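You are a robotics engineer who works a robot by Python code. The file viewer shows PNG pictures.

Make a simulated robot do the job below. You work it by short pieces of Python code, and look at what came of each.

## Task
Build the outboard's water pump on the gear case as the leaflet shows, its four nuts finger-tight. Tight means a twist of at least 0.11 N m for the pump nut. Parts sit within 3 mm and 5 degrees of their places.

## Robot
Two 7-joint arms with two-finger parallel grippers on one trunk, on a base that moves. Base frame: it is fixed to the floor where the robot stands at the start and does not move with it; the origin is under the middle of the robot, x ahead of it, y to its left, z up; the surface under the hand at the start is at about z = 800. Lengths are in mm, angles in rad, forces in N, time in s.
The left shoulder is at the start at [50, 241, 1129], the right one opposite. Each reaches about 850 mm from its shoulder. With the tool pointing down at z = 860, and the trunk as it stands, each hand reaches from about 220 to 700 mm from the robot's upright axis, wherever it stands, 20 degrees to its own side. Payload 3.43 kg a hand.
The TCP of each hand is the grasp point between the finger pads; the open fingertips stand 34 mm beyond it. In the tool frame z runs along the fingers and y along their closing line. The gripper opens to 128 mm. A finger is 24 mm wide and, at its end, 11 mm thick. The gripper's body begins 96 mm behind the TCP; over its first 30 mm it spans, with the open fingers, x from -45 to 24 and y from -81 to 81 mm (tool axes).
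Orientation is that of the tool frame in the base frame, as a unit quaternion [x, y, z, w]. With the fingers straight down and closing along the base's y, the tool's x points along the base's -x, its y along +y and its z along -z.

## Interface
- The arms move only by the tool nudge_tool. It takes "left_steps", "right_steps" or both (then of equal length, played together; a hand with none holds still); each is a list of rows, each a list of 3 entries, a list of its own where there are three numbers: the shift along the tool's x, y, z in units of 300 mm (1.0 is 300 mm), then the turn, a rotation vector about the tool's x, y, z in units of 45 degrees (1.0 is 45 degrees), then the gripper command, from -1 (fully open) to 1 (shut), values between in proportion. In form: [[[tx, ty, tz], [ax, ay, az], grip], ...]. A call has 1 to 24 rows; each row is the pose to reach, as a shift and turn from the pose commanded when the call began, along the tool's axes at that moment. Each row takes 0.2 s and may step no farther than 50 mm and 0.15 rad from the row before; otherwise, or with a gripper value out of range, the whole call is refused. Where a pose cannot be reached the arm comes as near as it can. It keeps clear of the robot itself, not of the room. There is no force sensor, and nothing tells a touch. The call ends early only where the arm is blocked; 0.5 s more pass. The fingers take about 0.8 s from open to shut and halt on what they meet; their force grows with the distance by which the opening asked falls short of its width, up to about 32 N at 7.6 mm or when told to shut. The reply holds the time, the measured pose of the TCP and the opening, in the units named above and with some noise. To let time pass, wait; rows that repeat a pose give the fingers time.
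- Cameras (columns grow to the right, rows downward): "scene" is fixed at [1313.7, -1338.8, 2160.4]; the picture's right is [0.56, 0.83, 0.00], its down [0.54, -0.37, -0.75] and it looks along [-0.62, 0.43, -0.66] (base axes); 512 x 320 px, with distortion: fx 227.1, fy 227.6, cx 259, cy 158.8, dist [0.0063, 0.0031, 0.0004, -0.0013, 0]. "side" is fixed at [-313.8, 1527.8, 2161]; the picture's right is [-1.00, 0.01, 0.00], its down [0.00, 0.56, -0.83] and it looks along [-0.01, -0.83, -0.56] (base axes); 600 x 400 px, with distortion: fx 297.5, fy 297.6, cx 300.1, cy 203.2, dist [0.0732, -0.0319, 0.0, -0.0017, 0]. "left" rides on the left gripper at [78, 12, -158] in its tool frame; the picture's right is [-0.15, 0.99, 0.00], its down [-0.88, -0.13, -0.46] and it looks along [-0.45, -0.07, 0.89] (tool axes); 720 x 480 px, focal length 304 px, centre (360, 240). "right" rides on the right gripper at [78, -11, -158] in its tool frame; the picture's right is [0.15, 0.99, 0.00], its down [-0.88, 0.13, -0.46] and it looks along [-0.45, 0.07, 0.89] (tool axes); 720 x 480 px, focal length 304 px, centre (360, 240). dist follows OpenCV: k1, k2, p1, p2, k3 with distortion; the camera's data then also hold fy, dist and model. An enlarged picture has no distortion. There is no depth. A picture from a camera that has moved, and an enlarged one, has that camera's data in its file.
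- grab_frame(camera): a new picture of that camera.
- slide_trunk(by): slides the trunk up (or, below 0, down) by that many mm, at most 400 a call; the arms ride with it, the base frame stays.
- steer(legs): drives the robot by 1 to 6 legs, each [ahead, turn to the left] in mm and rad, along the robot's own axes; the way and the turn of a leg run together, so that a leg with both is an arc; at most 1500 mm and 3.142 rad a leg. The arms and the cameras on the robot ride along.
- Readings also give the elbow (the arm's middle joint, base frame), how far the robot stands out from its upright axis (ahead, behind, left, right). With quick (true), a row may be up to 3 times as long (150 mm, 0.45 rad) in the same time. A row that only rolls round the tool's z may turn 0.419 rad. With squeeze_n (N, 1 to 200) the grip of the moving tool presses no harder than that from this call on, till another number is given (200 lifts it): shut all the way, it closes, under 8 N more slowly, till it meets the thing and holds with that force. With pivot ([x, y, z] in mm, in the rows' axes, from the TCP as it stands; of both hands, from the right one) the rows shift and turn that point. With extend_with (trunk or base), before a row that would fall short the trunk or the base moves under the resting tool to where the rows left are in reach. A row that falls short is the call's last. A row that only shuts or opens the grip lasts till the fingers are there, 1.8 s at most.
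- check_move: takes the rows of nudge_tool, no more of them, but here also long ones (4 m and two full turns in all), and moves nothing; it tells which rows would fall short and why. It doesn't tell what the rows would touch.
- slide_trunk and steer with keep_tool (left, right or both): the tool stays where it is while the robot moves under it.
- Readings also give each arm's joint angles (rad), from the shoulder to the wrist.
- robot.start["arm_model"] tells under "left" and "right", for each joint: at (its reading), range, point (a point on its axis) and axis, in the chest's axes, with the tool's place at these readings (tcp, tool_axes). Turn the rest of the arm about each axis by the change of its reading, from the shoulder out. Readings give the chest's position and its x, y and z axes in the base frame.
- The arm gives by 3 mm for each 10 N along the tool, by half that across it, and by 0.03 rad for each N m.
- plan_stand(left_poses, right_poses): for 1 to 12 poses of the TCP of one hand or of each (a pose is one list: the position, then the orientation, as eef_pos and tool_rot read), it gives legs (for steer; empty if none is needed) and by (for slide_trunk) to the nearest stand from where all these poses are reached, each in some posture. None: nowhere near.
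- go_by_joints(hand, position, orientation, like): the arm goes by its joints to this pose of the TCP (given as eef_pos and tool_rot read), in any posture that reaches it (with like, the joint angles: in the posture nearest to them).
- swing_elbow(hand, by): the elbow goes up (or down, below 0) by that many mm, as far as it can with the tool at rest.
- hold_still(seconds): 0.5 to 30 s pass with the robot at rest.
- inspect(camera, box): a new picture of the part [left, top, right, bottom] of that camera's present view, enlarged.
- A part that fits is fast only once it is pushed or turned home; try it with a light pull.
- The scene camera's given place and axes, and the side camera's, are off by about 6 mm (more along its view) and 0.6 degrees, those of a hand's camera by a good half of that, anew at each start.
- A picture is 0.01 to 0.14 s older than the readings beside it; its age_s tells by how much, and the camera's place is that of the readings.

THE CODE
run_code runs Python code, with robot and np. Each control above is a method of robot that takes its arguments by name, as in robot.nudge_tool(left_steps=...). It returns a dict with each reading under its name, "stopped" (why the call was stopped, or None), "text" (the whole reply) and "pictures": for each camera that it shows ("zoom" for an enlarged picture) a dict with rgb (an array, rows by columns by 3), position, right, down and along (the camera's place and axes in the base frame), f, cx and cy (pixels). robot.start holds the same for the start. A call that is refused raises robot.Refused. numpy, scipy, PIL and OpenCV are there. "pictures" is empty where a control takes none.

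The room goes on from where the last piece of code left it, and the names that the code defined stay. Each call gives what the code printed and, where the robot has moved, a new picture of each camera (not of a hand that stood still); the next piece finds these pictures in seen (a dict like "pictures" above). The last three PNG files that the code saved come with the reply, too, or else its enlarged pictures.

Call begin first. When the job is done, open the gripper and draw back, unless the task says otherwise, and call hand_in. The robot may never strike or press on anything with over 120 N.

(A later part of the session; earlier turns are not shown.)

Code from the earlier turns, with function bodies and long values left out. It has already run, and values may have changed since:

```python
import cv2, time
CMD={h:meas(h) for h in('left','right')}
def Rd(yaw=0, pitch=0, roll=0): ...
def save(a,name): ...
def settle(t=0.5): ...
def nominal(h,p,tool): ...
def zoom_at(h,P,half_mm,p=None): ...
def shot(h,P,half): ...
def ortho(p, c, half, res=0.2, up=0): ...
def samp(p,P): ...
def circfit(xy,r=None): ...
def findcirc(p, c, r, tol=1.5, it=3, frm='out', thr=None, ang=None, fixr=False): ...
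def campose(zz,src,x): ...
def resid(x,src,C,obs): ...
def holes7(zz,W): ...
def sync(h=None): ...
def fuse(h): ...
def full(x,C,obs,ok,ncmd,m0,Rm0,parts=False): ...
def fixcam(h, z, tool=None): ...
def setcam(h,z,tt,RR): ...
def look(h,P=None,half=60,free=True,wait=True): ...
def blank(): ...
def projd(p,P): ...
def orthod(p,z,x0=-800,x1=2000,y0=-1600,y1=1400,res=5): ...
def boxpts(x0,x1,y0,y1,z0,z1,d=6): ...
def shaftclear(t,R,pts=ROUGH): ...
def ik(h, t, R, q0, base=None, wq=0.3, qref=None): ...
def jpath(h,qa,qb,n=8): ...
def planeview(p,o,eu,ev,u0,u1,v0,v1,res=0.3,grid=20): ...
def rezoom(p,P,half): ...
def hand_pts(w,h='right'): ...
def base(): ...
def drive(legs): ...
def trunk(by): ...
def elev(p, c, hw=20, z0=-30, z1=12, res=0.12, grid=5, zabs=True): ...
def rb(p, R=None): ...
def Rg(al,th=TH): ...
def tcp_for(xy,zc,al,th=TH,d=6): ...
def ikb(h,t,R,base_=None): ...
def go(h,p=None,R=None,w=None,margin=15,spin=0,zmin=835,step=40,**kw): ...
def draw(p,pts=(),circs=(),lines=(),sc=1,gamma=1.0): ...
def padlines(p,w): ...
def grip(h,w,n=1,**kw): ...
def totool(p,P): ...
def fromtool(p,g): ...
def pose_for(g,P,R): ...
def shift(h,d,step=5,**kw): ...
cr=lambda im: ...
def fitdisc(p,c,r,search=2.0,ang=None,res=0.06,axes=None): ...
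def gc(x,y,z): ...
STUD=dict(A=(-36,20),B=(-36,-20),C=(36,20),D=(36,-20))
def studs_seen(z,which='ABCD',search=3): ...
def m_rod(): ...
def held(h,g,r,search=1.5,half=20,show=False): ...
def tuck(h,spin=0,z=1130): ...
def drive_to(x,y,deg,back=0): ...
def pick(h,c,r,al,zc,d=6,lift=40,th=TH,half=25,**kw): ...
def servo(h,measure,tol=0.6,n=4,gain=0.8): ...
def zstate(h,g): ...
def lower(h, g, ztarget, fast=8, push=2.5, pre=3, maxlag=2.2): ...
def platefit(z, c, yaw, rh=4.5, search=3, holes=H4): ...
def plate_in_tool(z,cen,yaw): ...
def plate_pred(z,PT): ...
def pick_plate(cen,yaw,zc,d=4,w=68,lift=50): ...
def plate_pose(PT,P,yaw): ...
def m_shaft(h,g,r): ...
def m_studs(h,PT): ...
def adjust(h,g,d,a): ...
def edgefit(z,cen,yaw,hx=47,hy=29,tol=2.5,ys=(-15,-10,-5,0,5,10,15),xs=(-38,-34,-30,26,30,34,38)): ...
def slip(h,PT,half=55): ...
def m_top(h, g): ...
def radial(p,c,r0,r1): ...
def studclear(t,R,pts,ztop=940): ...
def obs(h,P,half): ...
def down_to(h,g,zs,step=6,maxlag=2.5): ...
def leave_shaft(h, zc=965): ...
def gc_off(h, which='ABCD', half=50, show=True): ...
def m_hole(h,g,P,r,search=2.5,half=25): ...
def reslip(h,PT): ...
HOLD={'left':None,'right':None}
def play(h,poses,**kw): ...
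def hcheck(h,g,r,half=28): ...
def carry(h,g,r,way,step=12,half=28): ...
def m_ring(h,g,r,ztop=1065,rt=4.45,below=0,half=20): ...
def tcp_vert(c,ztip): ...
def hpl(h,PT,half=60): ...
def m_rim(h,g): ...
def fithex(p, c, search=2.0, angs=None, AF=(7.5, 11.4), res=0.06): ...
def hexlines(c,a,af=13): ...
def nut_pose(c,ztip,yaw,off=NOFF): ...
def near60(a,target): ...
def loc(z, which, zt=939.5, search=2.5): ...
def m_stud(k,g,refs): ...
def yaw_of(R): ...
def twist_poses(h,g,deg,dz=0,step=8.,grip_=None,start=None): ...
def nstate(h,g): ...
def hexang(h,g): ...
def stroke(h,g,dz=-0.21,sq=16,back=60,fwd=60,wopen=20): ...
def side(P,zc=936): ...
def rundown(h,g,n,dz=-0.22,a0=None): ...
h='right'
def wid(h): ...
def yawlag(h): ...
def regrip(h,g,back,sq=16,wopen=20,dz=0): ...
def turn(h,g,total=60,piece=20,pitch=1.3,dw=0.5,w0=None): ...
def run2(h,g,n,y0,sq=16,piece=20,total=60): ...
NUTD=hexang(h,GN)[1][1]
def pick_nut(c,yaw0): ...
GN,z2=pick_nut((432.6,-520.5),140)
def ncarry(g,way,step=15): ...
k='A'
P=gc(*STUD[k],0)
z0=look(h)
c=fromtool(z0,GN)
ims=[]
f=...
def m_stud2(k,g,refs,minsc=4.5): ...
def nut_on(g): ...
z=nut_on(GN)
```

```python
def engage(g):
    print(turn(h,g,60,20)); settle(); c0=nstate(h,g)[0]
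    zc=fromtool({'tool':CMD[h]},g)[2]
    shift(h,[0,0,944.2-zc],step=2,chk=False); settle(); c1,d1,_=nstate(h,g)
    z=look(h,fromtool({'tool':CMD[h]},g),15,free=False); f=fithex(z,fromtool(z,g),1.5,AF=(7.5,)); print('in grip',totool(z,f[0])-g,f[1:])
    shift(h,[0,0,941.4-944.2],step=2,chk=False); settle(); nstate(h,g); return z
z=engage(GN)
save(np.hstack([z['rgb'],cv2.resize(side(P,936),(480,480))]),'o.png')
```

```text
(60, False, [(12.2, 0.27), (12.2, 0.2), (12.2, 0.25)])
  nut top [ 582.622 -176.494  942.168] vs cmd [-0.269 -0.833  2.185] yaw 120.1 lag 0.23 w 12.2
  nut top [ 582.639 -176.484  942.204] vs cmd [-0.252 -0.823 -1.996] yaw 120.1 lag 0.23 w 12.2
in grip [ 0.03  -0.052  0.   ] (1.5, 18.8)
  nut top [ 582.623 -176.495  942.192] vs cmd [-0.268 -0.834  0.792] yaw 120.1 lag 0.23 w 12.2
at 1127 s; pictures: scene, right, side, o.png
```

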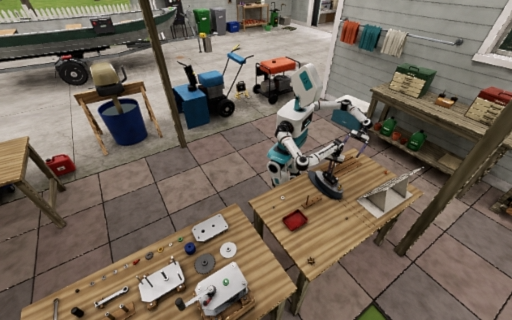

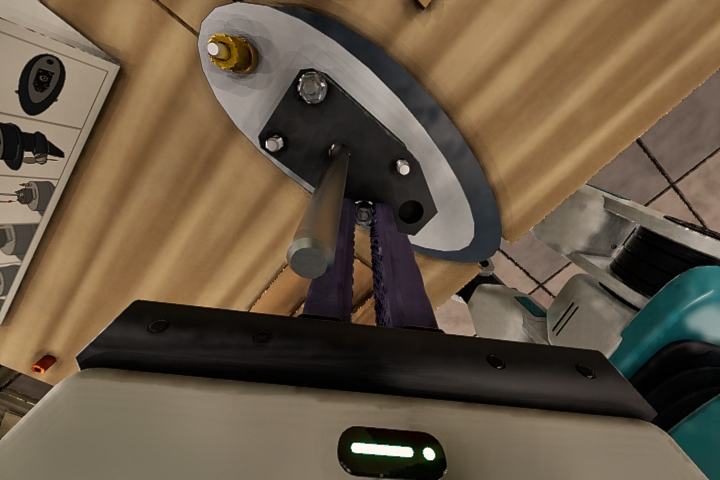

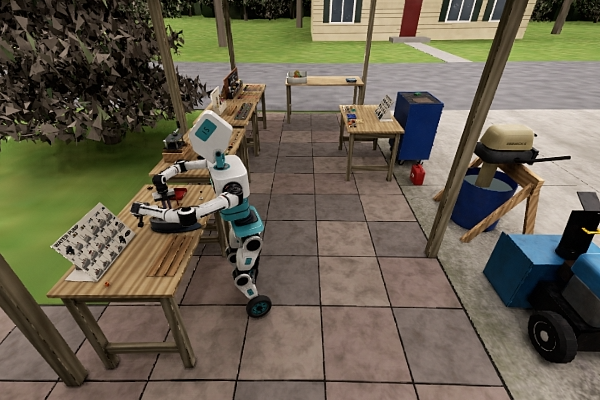

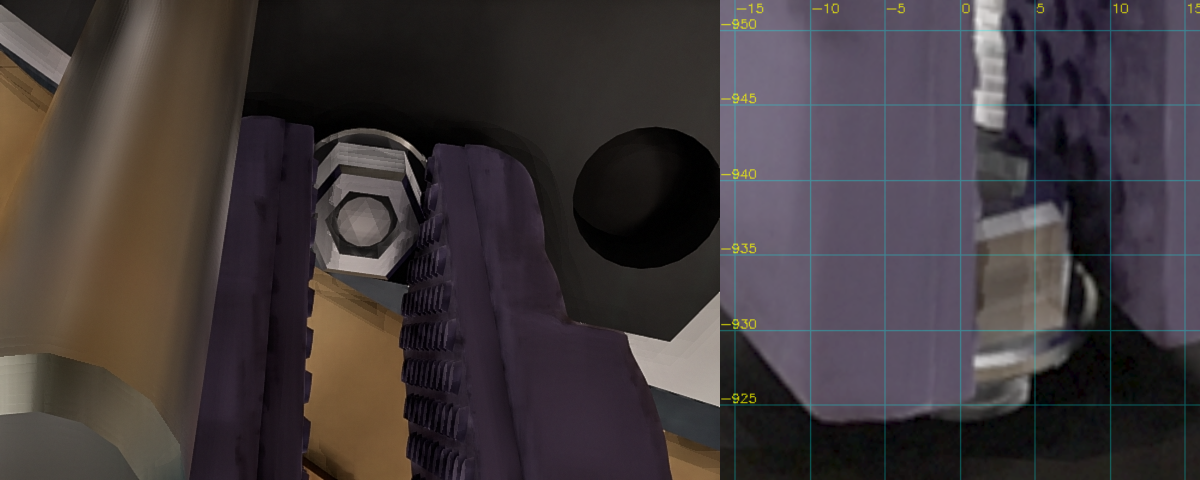

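```python
HOLD[h]=None
grip(h,20,n=2); shift(h,[-0.1,-0.4,0.7],chk=False)
s,z=run2(h,GN,12,180,piece=30)
save(np.hstack([side(P),cv2.resize(z['rgb'],(600,400))]),'o.png')
```

```text
w0 12.6 [(12.5, -0.05), (12.5, 0.17)] ang 29.8 z 940.9 vs cmd [ 0.5  0.1 -1. ] seen [ 0.6 -0. ]
w0 12.6 [(12.6, 0.22), (12.6, 0.24)] ang 30.3 z 941.7 vs cmd [ 0.4 -0.6 -0. ] seen [-0.5 -0. ]
w0 12.6 [(12.6, 0.07), (12.6, 0.02)] ang 30.5 z 940.7 vs cmd [ 0.6  0.7 -0.7] seen [ 0.4 -0. ]
w0 12.6 [(12.5, -0.09), (12.5, -0.09)] ang 30.1 z 941.1 vs cmd [-0.2 -0.7 -0.1] seen [ 0.6 -0.1]
w0 12.6 [(12.5, 0.28), (12.5, 0.2)] ang 30.3 z 940.8 vs cmd [ 0.7  0.4 -0.2] seen [ 0.3 -0.1]
w0 12.6 [(12.6, -0.02), (12.6, -0.17)] ang 29.7 z 940.1 vs cmd [ 0.9 -0.9 -0.7] seen [-0.3  0. ]
w0 12.6 [(12.5, -0.05), (12.5, 0.08)] ang 30.4 z 939.5 vs cmd [ 0.3 -0.5 -1.1] seen [-0.   0.1]
w0 12.6 [(12.5, 0.36), (12.5, 0.12)] ang 30.4 z 940.1 vs cmd [-0.3  0.3 -0.3] seen [ 1. -0.]
w0 12.6 [(12.5, 0.04), (12.6, 0.1)] ang 30.4 z 939.6 vs cmd [-0.6 -0.2 -0.6] seen [ 0.4 -0. ]
w0 12.6 [(12.6, 0.12), (12.5, -0.05)] ang 30.1 z 941.0 vs cmd [ 0.5 -0.3  1.1] seen [ 0.2 -0.1]
w0 12.6 [(12.6, 0.18), (12.6, 0.07)] ang 30.4 z 940.1 vs cmd [0.2 0.6 0.4] seen [ 0.7 -0.1]
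w0 12.6 [(12.6, 0.06), (12.6, 0.07)] ang 28.9 z 939.1 vs cmd [ 0.4 -0.1 -0.4] seen [0.1 0.1]
at 1187 s; pictures: scene, right, side, o.png
```

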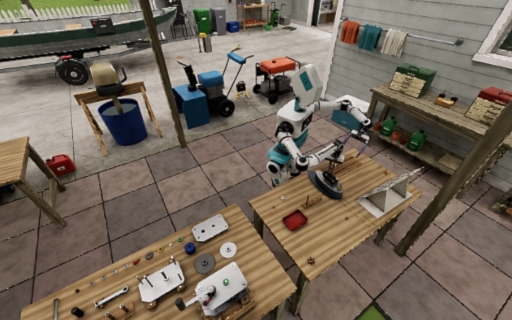

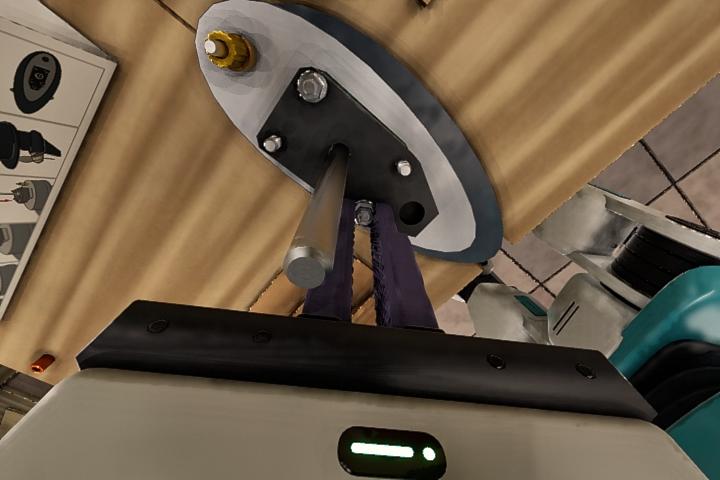

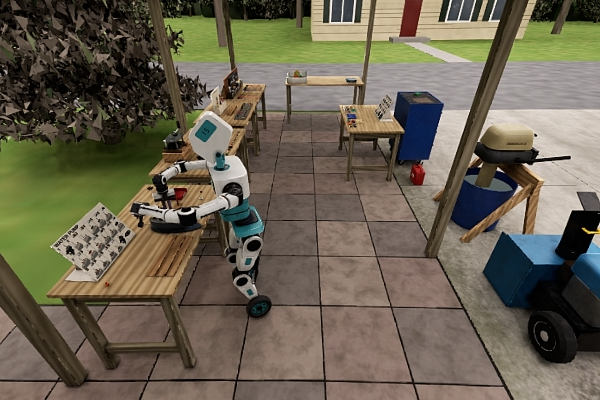

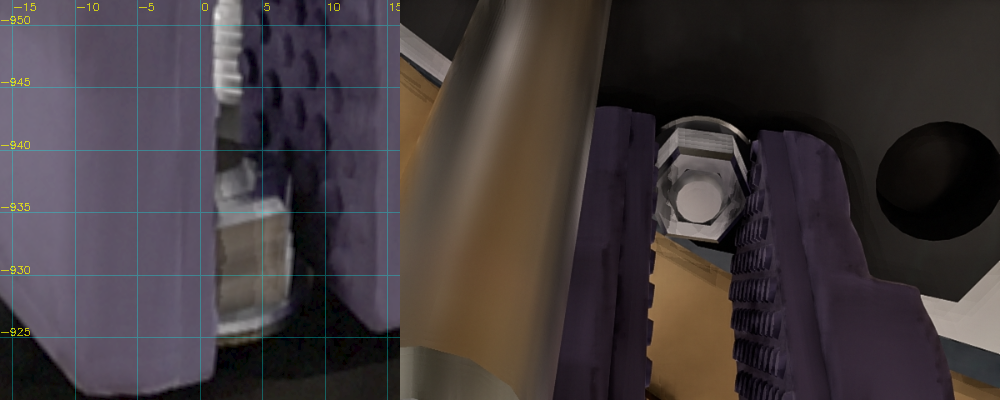

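```python
s,z=run2(h,GN,8,180,piece=30)
if not s: s,z=run2(h,GN,7,180,piece=15)
save(np.hstack([side(P),cv2.resize(z['rgb'],(600,400))]),'o.png')
```

```text
w0 12.6 [(12.6, 0.06), (12.6, 0.11)] ang 29.4 z 939.4 vs cmd [-0.5 -0.4  0.1] seen [ 0.4 -0.1]
w0 12.6 [(12.6, 0.1), (12.6, 0.14)] ang 29.9 z 939.6 vs cmd [-0.4  0.6  0.5] seen [ 0.6 -0.1]
w0 12.6 [(12.6, 0.45), (12.6, 0.22)] ang 29.3 z 938.9 vs cmd [0.1 0.3 0. ] seen [ 1.3 -0. ]
w0 12.6 [(12.5, 0.02), (12.6, 0.13)] ang 30.4 z 938.0 vs cmd [ 0.1  1.1 -0.6] seen [0.5 0. ]
w0 12.6 [(12.6, -0.04), (12.6, 0.05)] ang 29.0 z 938.5 vs cmd [-0.  -0.8  0.1] seen [ 0.1 -0.1]
w0 12.6 [(12.6, 0.07), (12.6, 0.18)] ang 30.3 z 937.4 vs cmd [-0.3  0.2 -0.8] seen [ 0.7 -0.1]
w0 12.6 [(12.6, 0.05), (12.6, 0.05)] ang 30.4 z 938.0 vs cmd [-0.3 -0.  -0. ] seen [ 0.6 -0.1]
w0 12.6 [(12.6, 0.12), (12.6, 0.03)] ang 31.0 z 938.4 vs cmd [ 0.6 -0.   0.6] seen [ 0.5 -0.1]
w0 12.6 [(12.6, 0.48), (12.6, 0.61), (12.6, 0.65), (12.6, 0.5)] ang 31.0 z 937.2 vs cmd [-0.3 -0.2 -0.3] seen [ 0.9 -0. ]
w0 12.6 [(12.6, 0.39), (12.6, 0.62), (12.6, 0.34), (12.6, 0.66)] ang 30.8 z 937.3 vs cmd [-1.1  0.2 -0.1] seen [ 1.1 -0.1]
w0 12.6 [(12.6, 0.38), (12.6, 0.33), (12.7, 0.45), (12.7, 0.53)] ang 33.0 z 937.2 vs cmd [0.1 0.2 0.1] seen [ 0.6 -0.1]
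w0 13.0 [(13.0, 0.61), (13.9, 0.46)] ang 46.5 z 936.9 vs cmd [ 0.7 -0.  -0.1] seen [-0.5 -0.1]
stall in stroke 4 after 30
at 1248 s; pictures: scene, right, side, o.png
```

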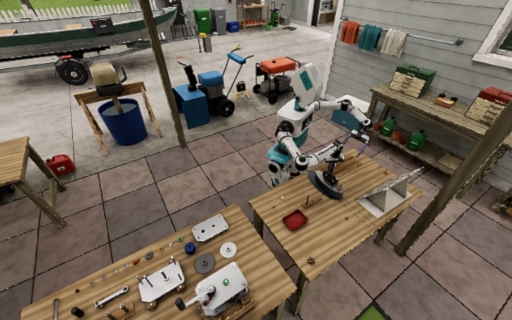

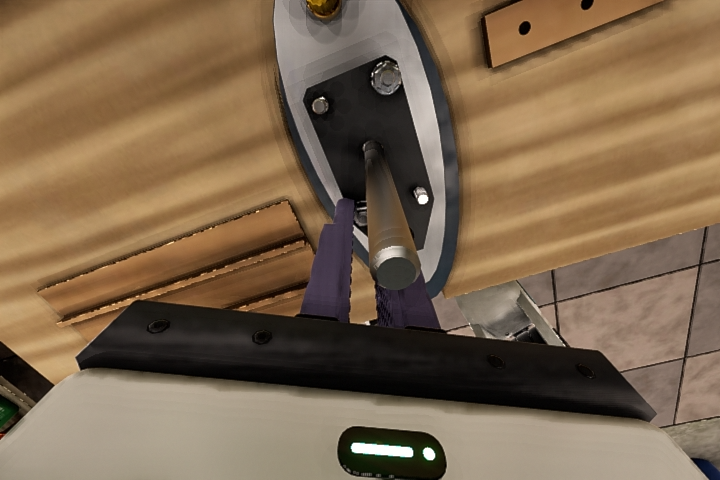

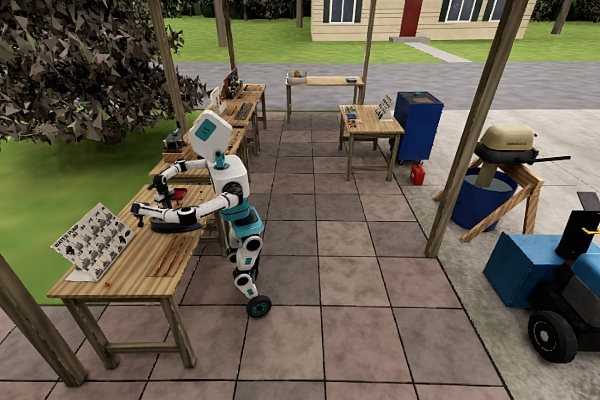

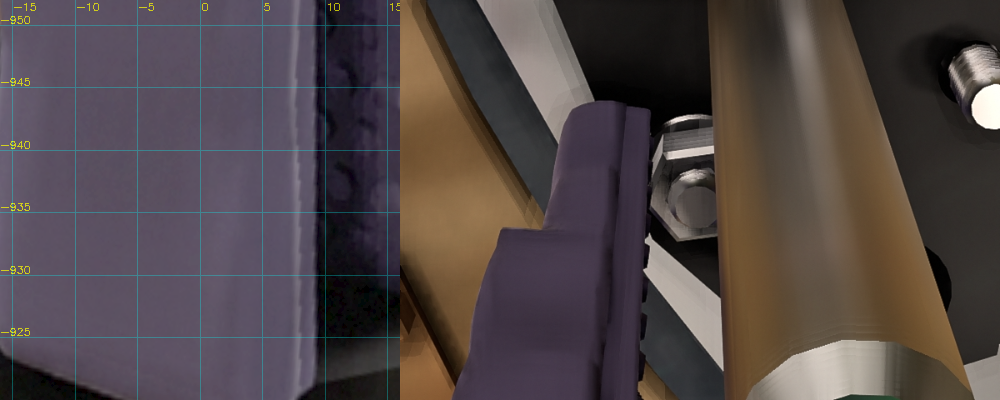

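```python
def tighten(g,y,ymin,sq=200,piece=8,dw=0.9):
    back=(y-yaw_of(CMD[h][1])+180)%360-180
    w0=regrip(h,g,back,sq); settle(); l0,_=yawlag(h); done=0; log=[]
    while y-done-ymin>1:
        d=min(piece,y-done-ymin); play(h,twist_poses(h,g,-d,0,step=8),chk=False); done+=d
        lag,z=yawlag(h); log.append((round(done),round(float(wid(h)),1),round(float(lag),2)))
        if wid(h)>12.2+dw: break
    a,f,z=hexang(h,g); print('w0',w0,'lag0 %.2f'%l0,log,'ang %.1f'%(a%60),'flat normal',f[1:]); return f[1],wid(h),z
fn,w,z=tighten(GN,166.5,120)
save(z['rgb'],'o.png')
```

```text
w0 12.3 lag0 0.29 [(8, 12.3, 0.69), (16, 12.3, 0.63), (24, 12.3, 0.78), (32, 12.3, 0.83), (40, 12.7, 0.93), (46, 13.0, 0.65)] ang 41.8 flat normal (12.5, 8.7)
at 1254 s; pictures: scene, right, side, o.png
```

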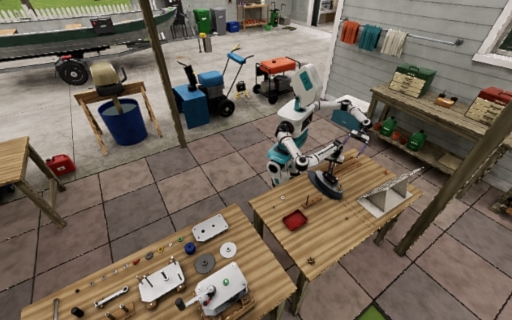

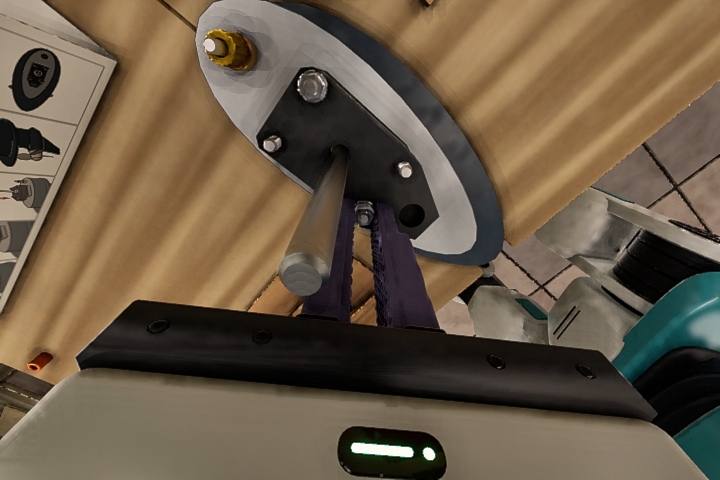

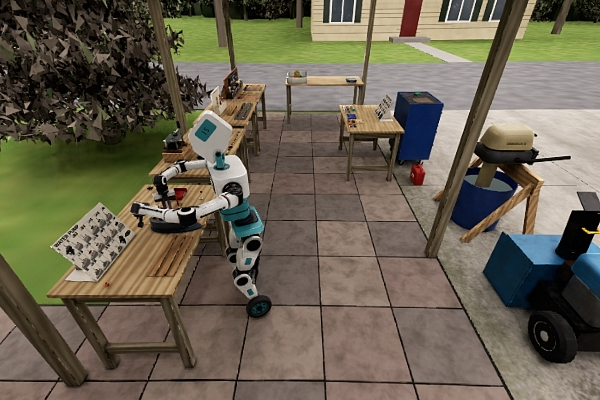

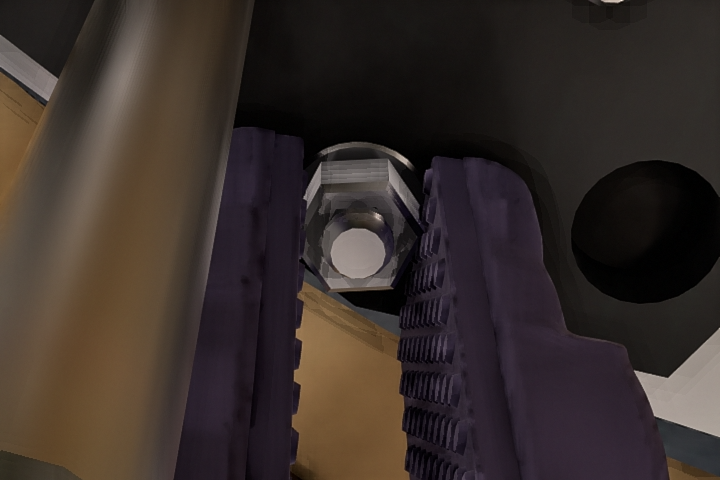

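```python
NUT={'D':NUTD,'A':fn}
grip(h,21,n=2,squeeze_n=200); go(h,CMD[h][0]+[0,0,45],margin=4,step=10)
go(h,[535,-200,1015],Rd(150,0),margin=8); go(h,[520,-320,1000],Rd(150,0)); go(h,[525,-480,960],Rd(150,0)); go(h,[525,-660,900],Rd(150,0))
GN,z2=pick_nut((524.7,-670.7),150)
save(z2['rgb'],'o.png')
```

```text
(array([ 524.94, -668.42,  810.5 ]), 50.0, 24.0) 170.0
(array([ 524.94, -669.8 ,  810.5 ]), 50.0, 21.2) 170.0
gripped 11.8 (array([ 524.76, -670.4 ,  810.5 ]), 50.0, 20.2) [ 1.977 -0.133 26.662]
lifted 11.8 [ 0.  0. -0.] (50.5, 15.3)
at 1269 s; pictures: scene, right, side, o.png
```

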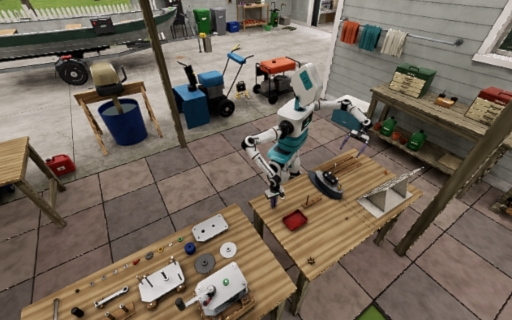

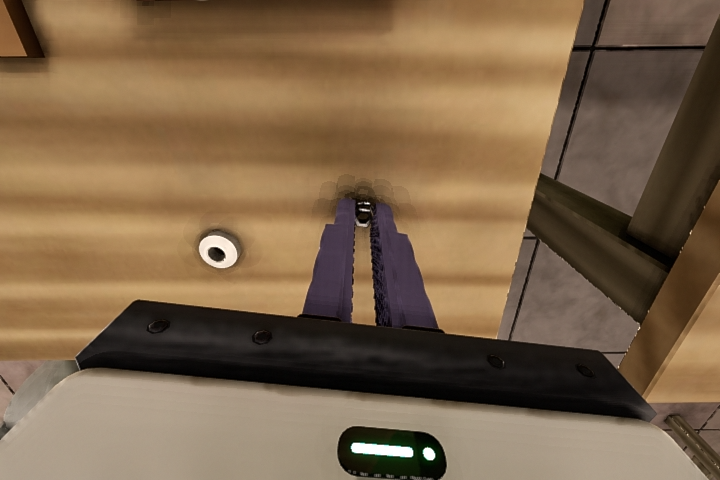

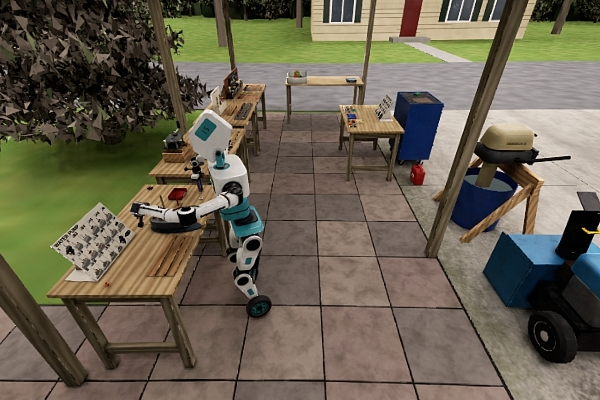

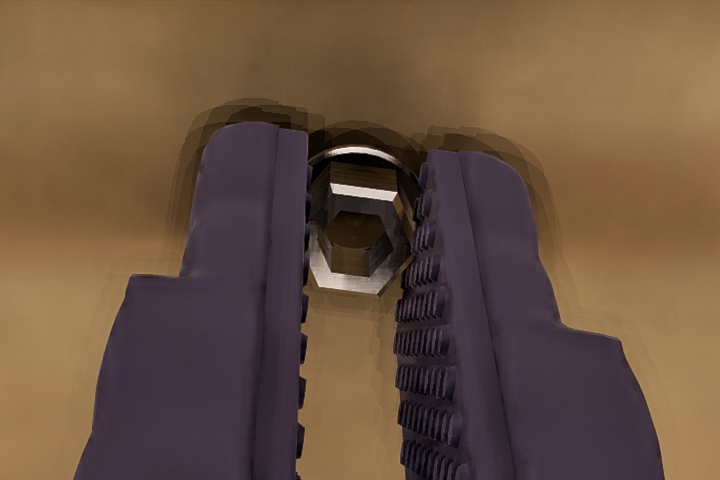

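```python
k='B'; P=gc(*STUD[k],0)
ncarry(GN,[((525,-668,870),170),((525,-480,940),170),((535,-330,980),185),((560,-250,980),238),((P[0],P[1],975),238),((P[0],P[1],952),238)])
z0=look(h); c=fromtool(z0,GN); ims=[]
for r in 'ACD':
    Q=gc(*STUD[r],939.5); zz=rezoom(z0,Q,12); f=fitdisc(zz,Q,3.0,2.0); print(r,f[0]-Q,f[1:],'-> off',(gc(*STUD[k],939.5)+f[0]-Q-c)[:2])
    ims.append(planeview(zz,Q,np.array([0,-1.,0]),np.array([-1.,0,0]),-10,10,-10,10,0.05,5))
save(np.hstack(ims),'o.png')
```

```text
grip [0. 0. 0.] (57.5, 21.3) 11.8
A [-0.18 -0.24  0.  ] (18.7, 5.0) -> off [-1.01  -0.377]
C [ 0.06 -0.3   0.  ] (11.2, 4.0) -> off [-0.77  -0.437]
D [ 0.   -0.48  0.  ] (8.2, 3.8) -> off [-0.83  -0.617]
at 1281 s; pictures: scene, right, side, o.png
```

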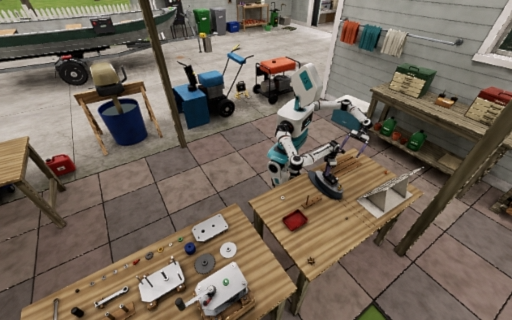

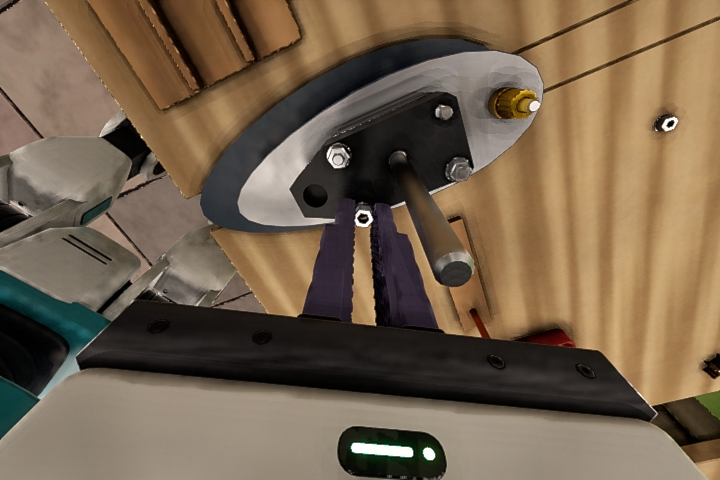

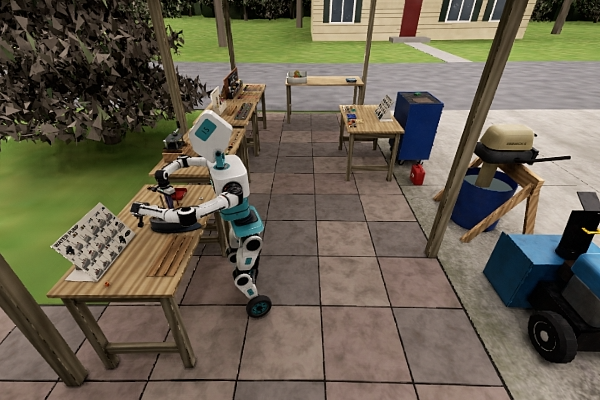

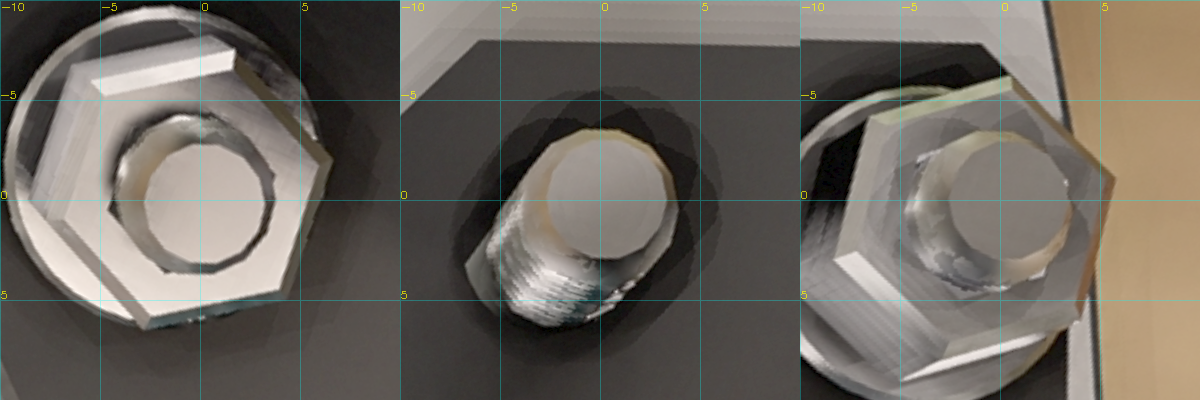

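```python
z=servo(h,m_stud2(k,GN,'ACD'),tol=0.5)
z=nut_on(GN)
save(np.hstack([z['rgb'],cv2.resize(side(P,936),(480,480))]),'o.png')
```

```text
nut top [ 583.619 -215.04   950.568] stud [ 582.713 -215.446  939.5  ] spread 0.12 [18.4, 10.7, 7.7]
  off [ -0.906  -0.406 -11.068]
  nut top [ 582.877 -216.074  950.46 ] stud [ 582.513 -215.586  939.5  ] spread 0.16 [18.0, 10.5, 8.1]
  off [ -0.365   0.488 -10.96 ]
  nut top [ 582.818 -214.737  950.456] stud [ 581.833 -214.946  939.5  ] spread 0.10 [19.1, 11.0, 7.9]
  off [ -0.986  -0.209 -10.956]
  nut top [ 581.772 -215.619  950.722] stud [ 581.613 -215.806  939.5  ] spread 0.04 [17.4, 10.8, 8.5]
  off [ -0.159  -0.187 -11.222]
  nut top [ 582.221 -215.957  948.782] vs cmd [ 0.288 -0.57   0.782] yaw -122.0 lag 0.04 w 11.8
  nut top [ 581.87 -215.33  945.17] vs cmd [-0.063  0.057  0.17 ] yaw -122.1 lag -0.05 w 11.8
  nut top [ 582.176 -215.348  943.186] vs cmd [0.243 0.039 0.186] yaw -122.1 lag -0.00 w 11.8
  nut top [ 582.117 -215.326  943.09 ] vs cmd [0.183 0.061 1.59 ] yaw -122.1 lag -0.00 w 11.8
  nut top [ 582.028 -214.682  942.291] vs cmd [0.094 0.705 2.091] yaw -122.0 lag 0.07 w 11.8
in grip [0.083 0.019 0.   ] (58.5, 24.9)
at 1293 s; pictures: scene, right, side, o.png
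```

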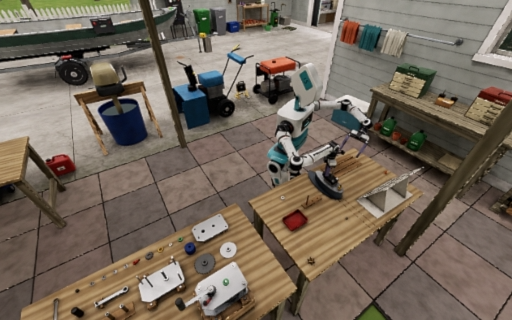

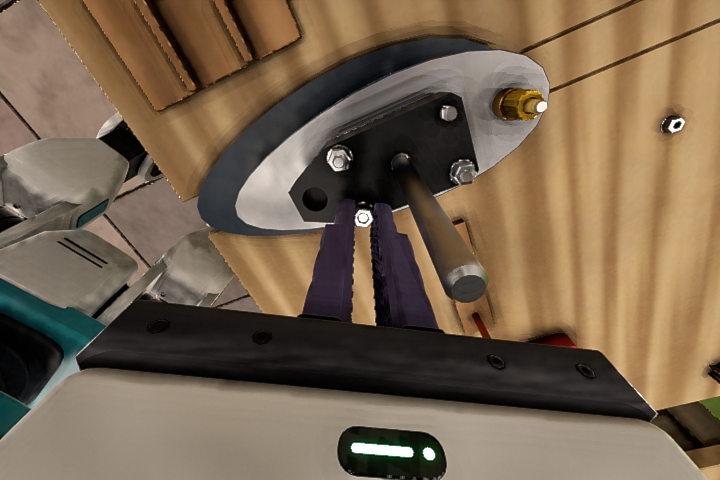

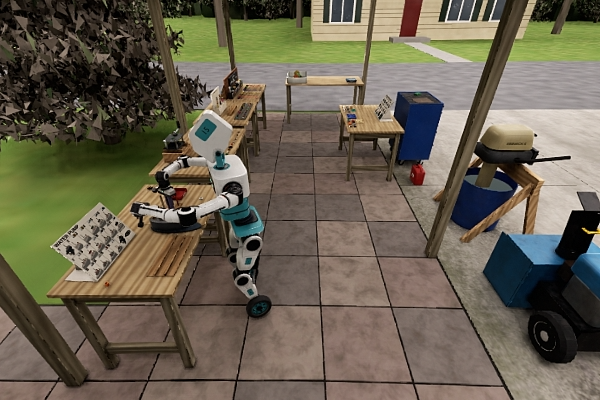

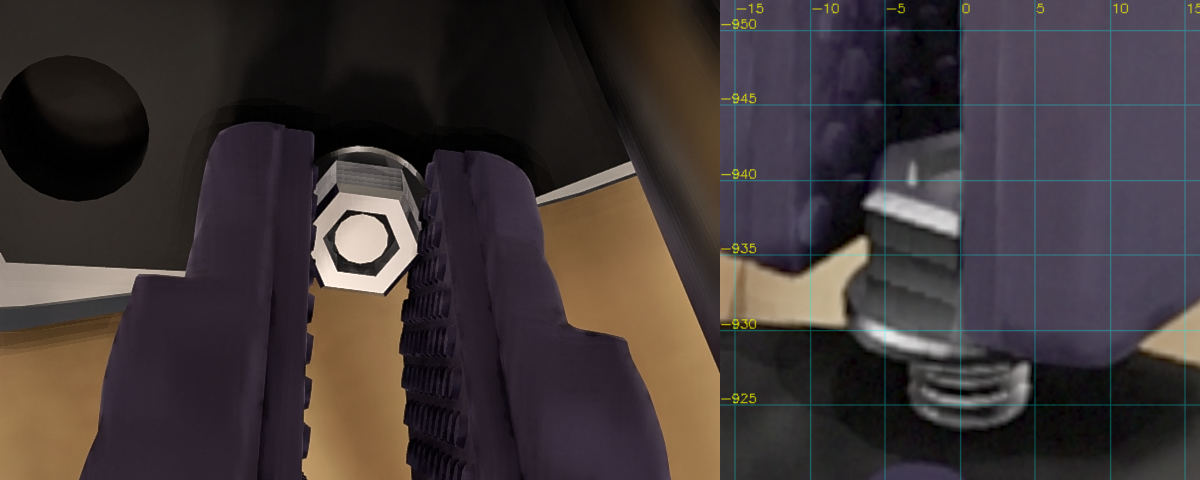

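```python
z=engage(GN)
save(np.hstack([z['rgb'],cv2.resize(side(P,936),(480,480))]),'o.png')
```

```text
(60, False, [(11.9, 0.18), (11.8, 0.42), (11.8, 0.23)])
  nut top [ 582.915 -216.232  941.236] vs cmd [ 0.981 -0.845  1.252] yaw 178.1 lag 0.22 w 11.8
  nut top [ 582.9   -216.253  941.267] vs cmd [ 0.966 -0.866 -2.933] yaw 178.1 lag 0.22 w 11.8
in grip [ 0.06  -0.002  0.   ] (57.5, 21.1)
  nut top [ 582.897 -216.224  941.225] vs cmd [ 0.963 -0.837 -0.175] yaw 178.1 lag 0.23 w 11.8
at 1300 s; pictures: scene, right, side, o.png
```

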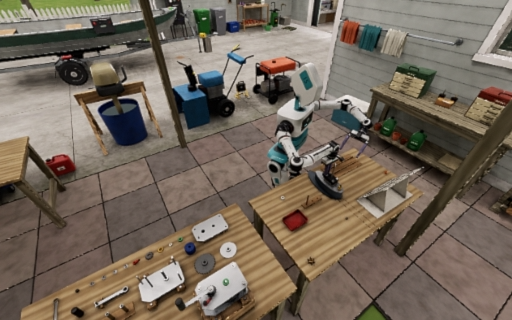

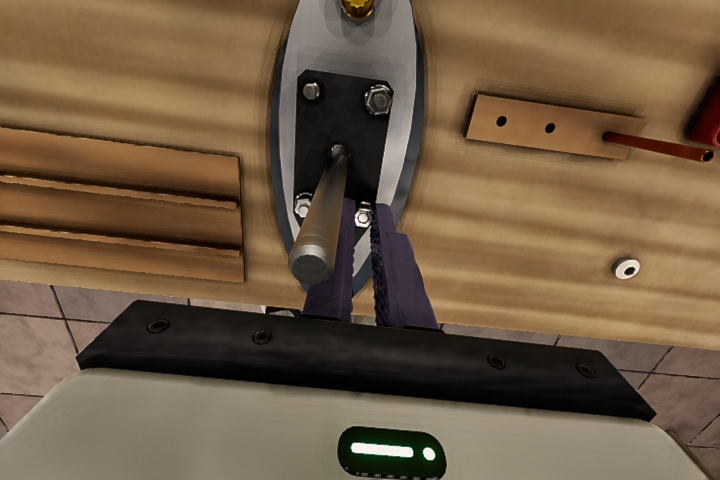

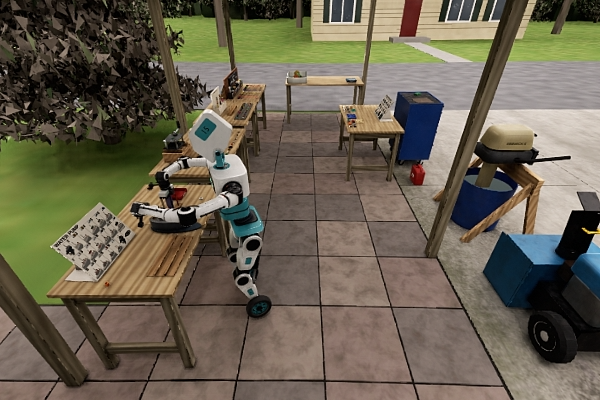

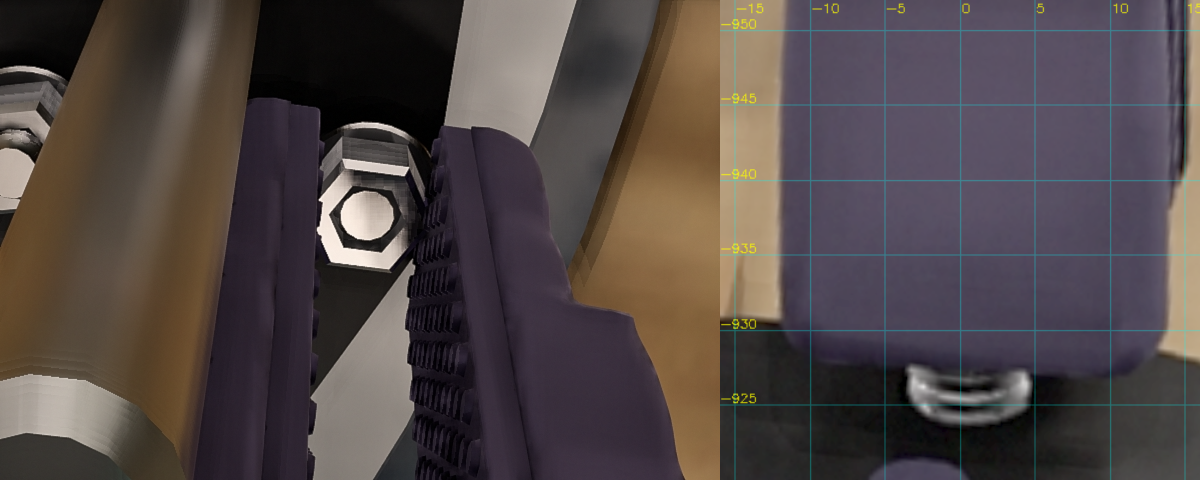

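```python
HOLD[h]=None
grip(h,20,n=2); shift(h,[0.45,-0.1,0.0],chk=False)
s,z=run2(h,GN,19,238,piece=30)
save(np.hstack([side(P),cv2.resize(z['rgb'],(600,400))]),'o.png')
```

```text
w0 12.7 [(12.6, -0.06), (12.6, -0.14)] ang 29.1 z 941.0 vs cmd [ 0.  -0.1 -0.1] seen [ 0.4 -0. ]
w0 12.7 [(12.6, 0.04), (12.6, 0.06)] ang 29.9 z 941.3 vs cmd [-0.  -0.7  0.3] seen [0.2 0.1]
w0 12.7 [(12.7, -0.03), (12.7, 0.02)] ang 30.0 z 940.9 vs cmd [ 0.  -0.7  0.2] seen [-0.1  0.1]
w0 12.7 [(12.6, -0.16), (12.6, 0.09)] ang 29.4 z 941.1 vs cmd [ 0.3 -1.   0.6] seen [0.  0.1]
w0 12.7 [(12.7, -0.03), (12.7, 0.11)] ang 30.4 z 940.7 vs cmd [ 0.8 -0.4  0.4] seen [0.1 0.1]
w0 12.7 [(12.6, -0.15), (12.6, 0.02)] ang 30.5 z 940.2 vs cmd [ 0.6 -0.4  0.1] seen [0.1 0.1]
w0 12.7 [(12.6, -0.12), (12.6, -0.13)] ang 29.1 z 940.7 vs cmd [-0.7 -0.8  0.9] seen [ 0.9 -0. ]
w0 12.7 [(12.6, 0.15), (12.6, 0.2)] ang 30.3 z 940.9 vs cmd [ 0.  -0.5  1.2] seen [0.8 0. ]
w0 12.7 [(12.6, 0.1), (12.6, 0.14)] ang 30.4 z 939.0 vs cmd [-0.3 -0.4 -0.5] seen [0.6 0. ]
w0 12.7 [(12.6, 0.2), (12.6, 0.06)] ang 29.9 z 939.4 vs cmd [-0.6 -1.   0.2] seen [0.4 0. ]
w0 12.7 [(12.7, 0.16), (12.7, 0.15)] ang 29.9 z 939.7 vs cmd [-0.3 -0.5  0.7] seen [0.4 0. ]
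w0 12.7 [(12.7, 0.1), (12.7, 0.01)] ang 30.5 z 939.5 vs cmd [-1.1 -0.2  0.7] seen [0.7 0. ]
w0 12.7 [(12.6, -0.16), (12.6, 0.03)] ang 30.0 z 939.4 vs cmd [-0.9  0.7  0.8] seen [ 0.9 -0. ]
w0 12.7 [(12.6, 0.32), (12.6, 0.14)] ang 30.4 z 938.4 vs cmd [-0.1 -0.2 -0. ] seen [0.7 0. ]
w0 12.7 [(12.6, -0.0), (12.6, 0.06)] ang 29.9 z 938.7 vs cmd [-1.  -0.4  0.6] seen [0.9 0. ]
w0 12.7 [(12.6, 0.06), (12.7, -0.06)] ang 29.6 z 939.5 vs cmd [-0.4 -0.3  1.6] seen [1.2 0. ]
w0 12.7 [(12.7, 0.25), (12.7, 0.25)] ang 30.2 z 937.8 vs cmd [-0.1  0.6  0.1] seen [ 0.7 -0. ]
w0 12.7 [(12.7, 0.13), (12.7, 0.0)] ang 31.0 z 938.5 vs cmd [-0.  -0.6  1. ] seen [ 0.9 -0. ]
w0 12.7 [(12.7, 0.07), (12.7, -0.09)] ang 31.1 z 937.8 vs cmd [-1.5 -0.9  0.5] seen [ 0.9 -0. ]
at 1393 s; pictures: scene, right, side, o.png
```

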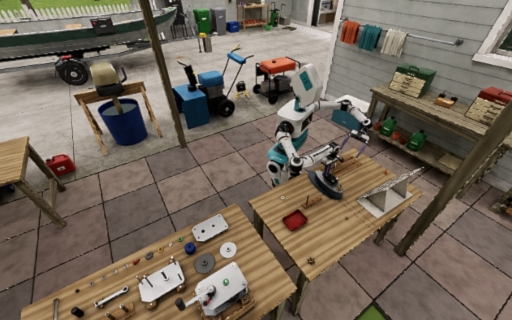

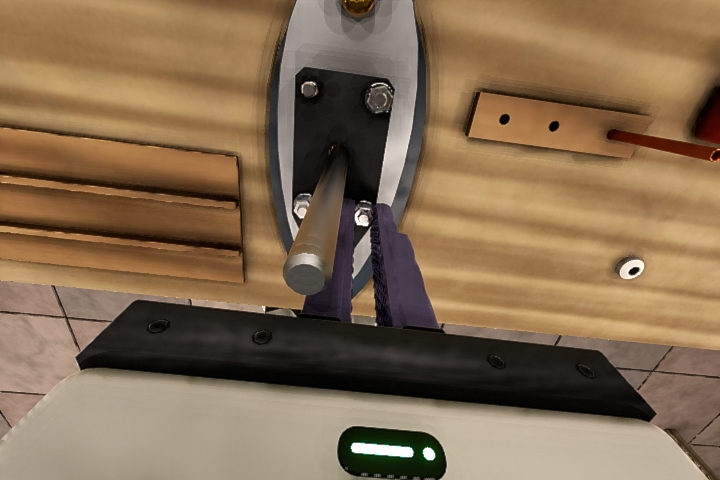

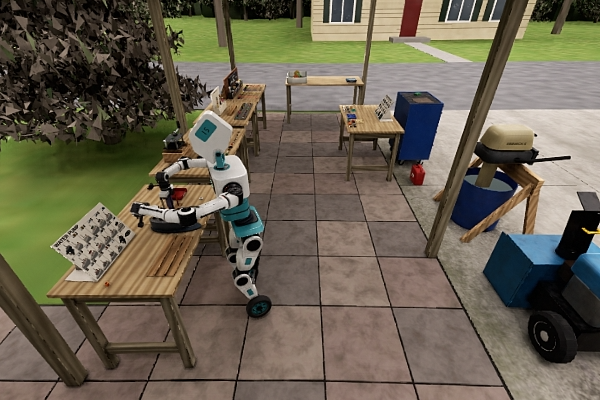

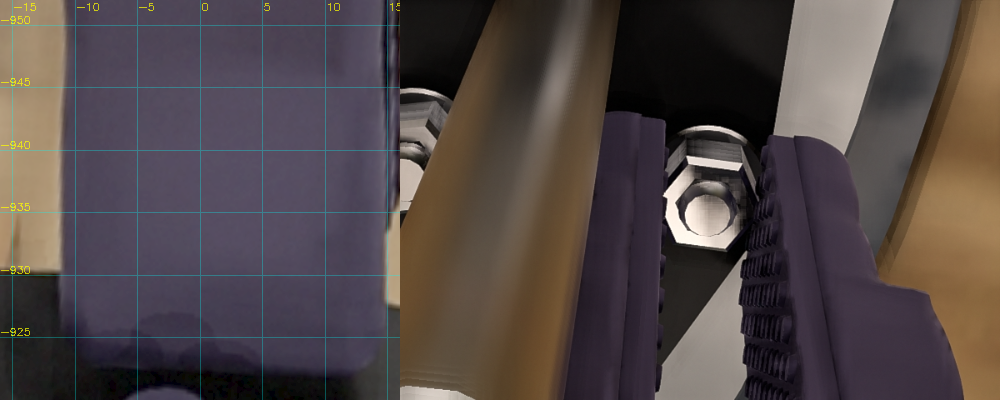

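```python
s,z=run2(h,GN,8,238,piece=15)
save(np.hstack([side(P),cv2.resize(z['rgb'],(600,400))]),'o.png')
```

```text
w0 12.7 [(12.6, 0.16), (12.6, 0.23), (12.6, 0.17), (12.7, -0.04)] ang 30.5 z 937.6 vs cmd [-0.3 -0.2  0.5] seen [ 0.7 -0. ]
w0 12.7 [(12.7, 0.17), (12.7, 0.42), (12.7, 0.65), (12.7, 0.15)] ang 30.3 z 937.2 vs cmd [-0.2  0.1  0.3] seen [ 1.3 -0. ]
w0 12.7 [(12.7, 0.41), (12.7, 0.07), (12.7, 0.05), (12.7, 0.04)] ang 30.5 z 936.7 vs cmd [-0.7 -0.6  0.1] seen [0.7 0. ]
w0 12.7 [(12.6, 0.4), (12.7, 0.46), (12.7, 0.51), (12.7, 0.58)] ang 31.9 z 936.1 vs cmd [-1.1  0.1 -0.3] seen [ 1.1 -0. ]
w0 12.7 [(12.7, 0.33), (12.7, 0.49), (12.7, 0.34), (13.3, 0.42)] ang 40.6 z 937.1 vs cmd [-0.5 -0.1  0.9] seen [1. 0.]
stall in stroke 5 after 60
at 1423 s; pictures: scene, side, o.png
```

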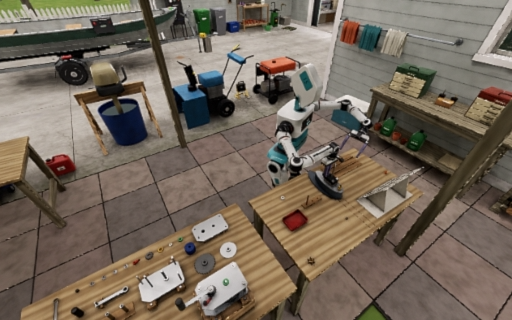

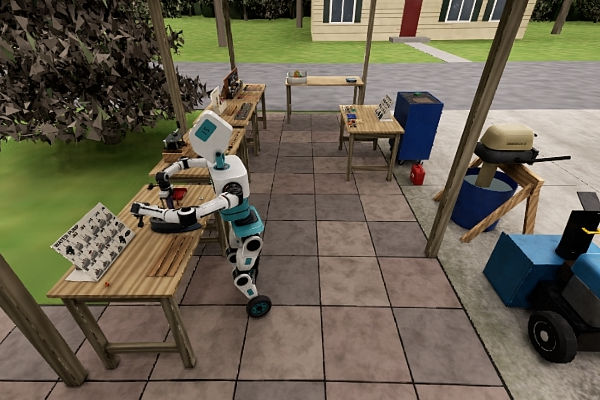

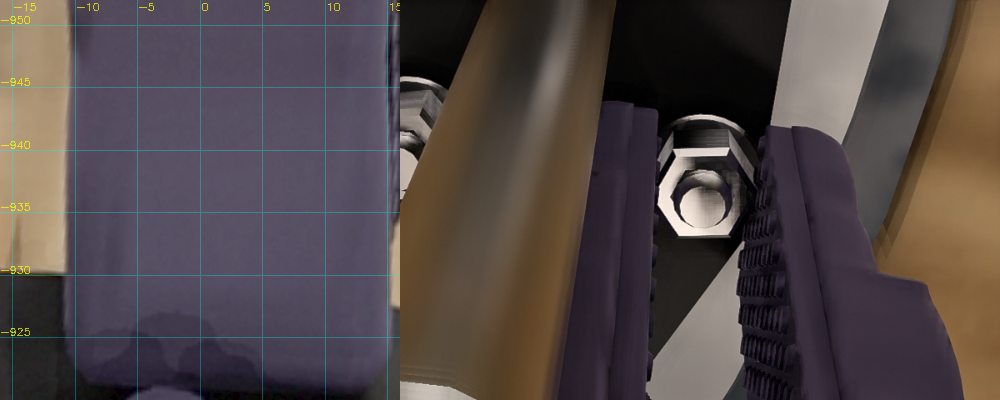

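```python
def tighten(g,y,ymin,sq=200,piece=8,dw=0.6):
    back=(y-yaw_of(CMD[h][1])+180)%360-180
    w0=regrip(h,g,back,sq); settle(); l0,_=yawlag(h); done=0; log=[]; wb=min(w0,12.6)
    while y-done-ymin>1:
        d=min(piece,y-done-ymin); play(h,twist_poses(h,g,-d,0,step=8),chk=False); done+=d
        lag,z=yawlag(h); log.append((round(done),round(float(wid(h)),1),round(float(lag),2)))
        if wid(h)>wb+dw: break
    a,f,z=hexang(h,g); print('w0',w0,'lag0 %.2f'%l0,log,'ang %.1f'%(a%60),'flat normal',f[1:]); return f[1],wid(h)>wb+dw,z
fn,s,z=tighten(GN,188.6,178,sq=26)
if not s: fn,s,z=tighten(GN,238,178,sq=26)
NUT['B']=fn; save(z['rgb'],'o.png')
```

```text
w0 12.1 lag0 0.23 [(8, 12.2, 0.76), (11, 12.2, 0.52)] ang 33.0 flat normal (1.5, 14.6)
w0 12.5 lag0 0.31 [(8, 12.5, 0.61), (16, 12.6, 0.5), (24, 12.8, 0.93), (32, 13.3, 0.64)] ang 40.4 flat normal (37.0, 10.6)
at 1432 s; pictures: scene, right, side, o.png
```

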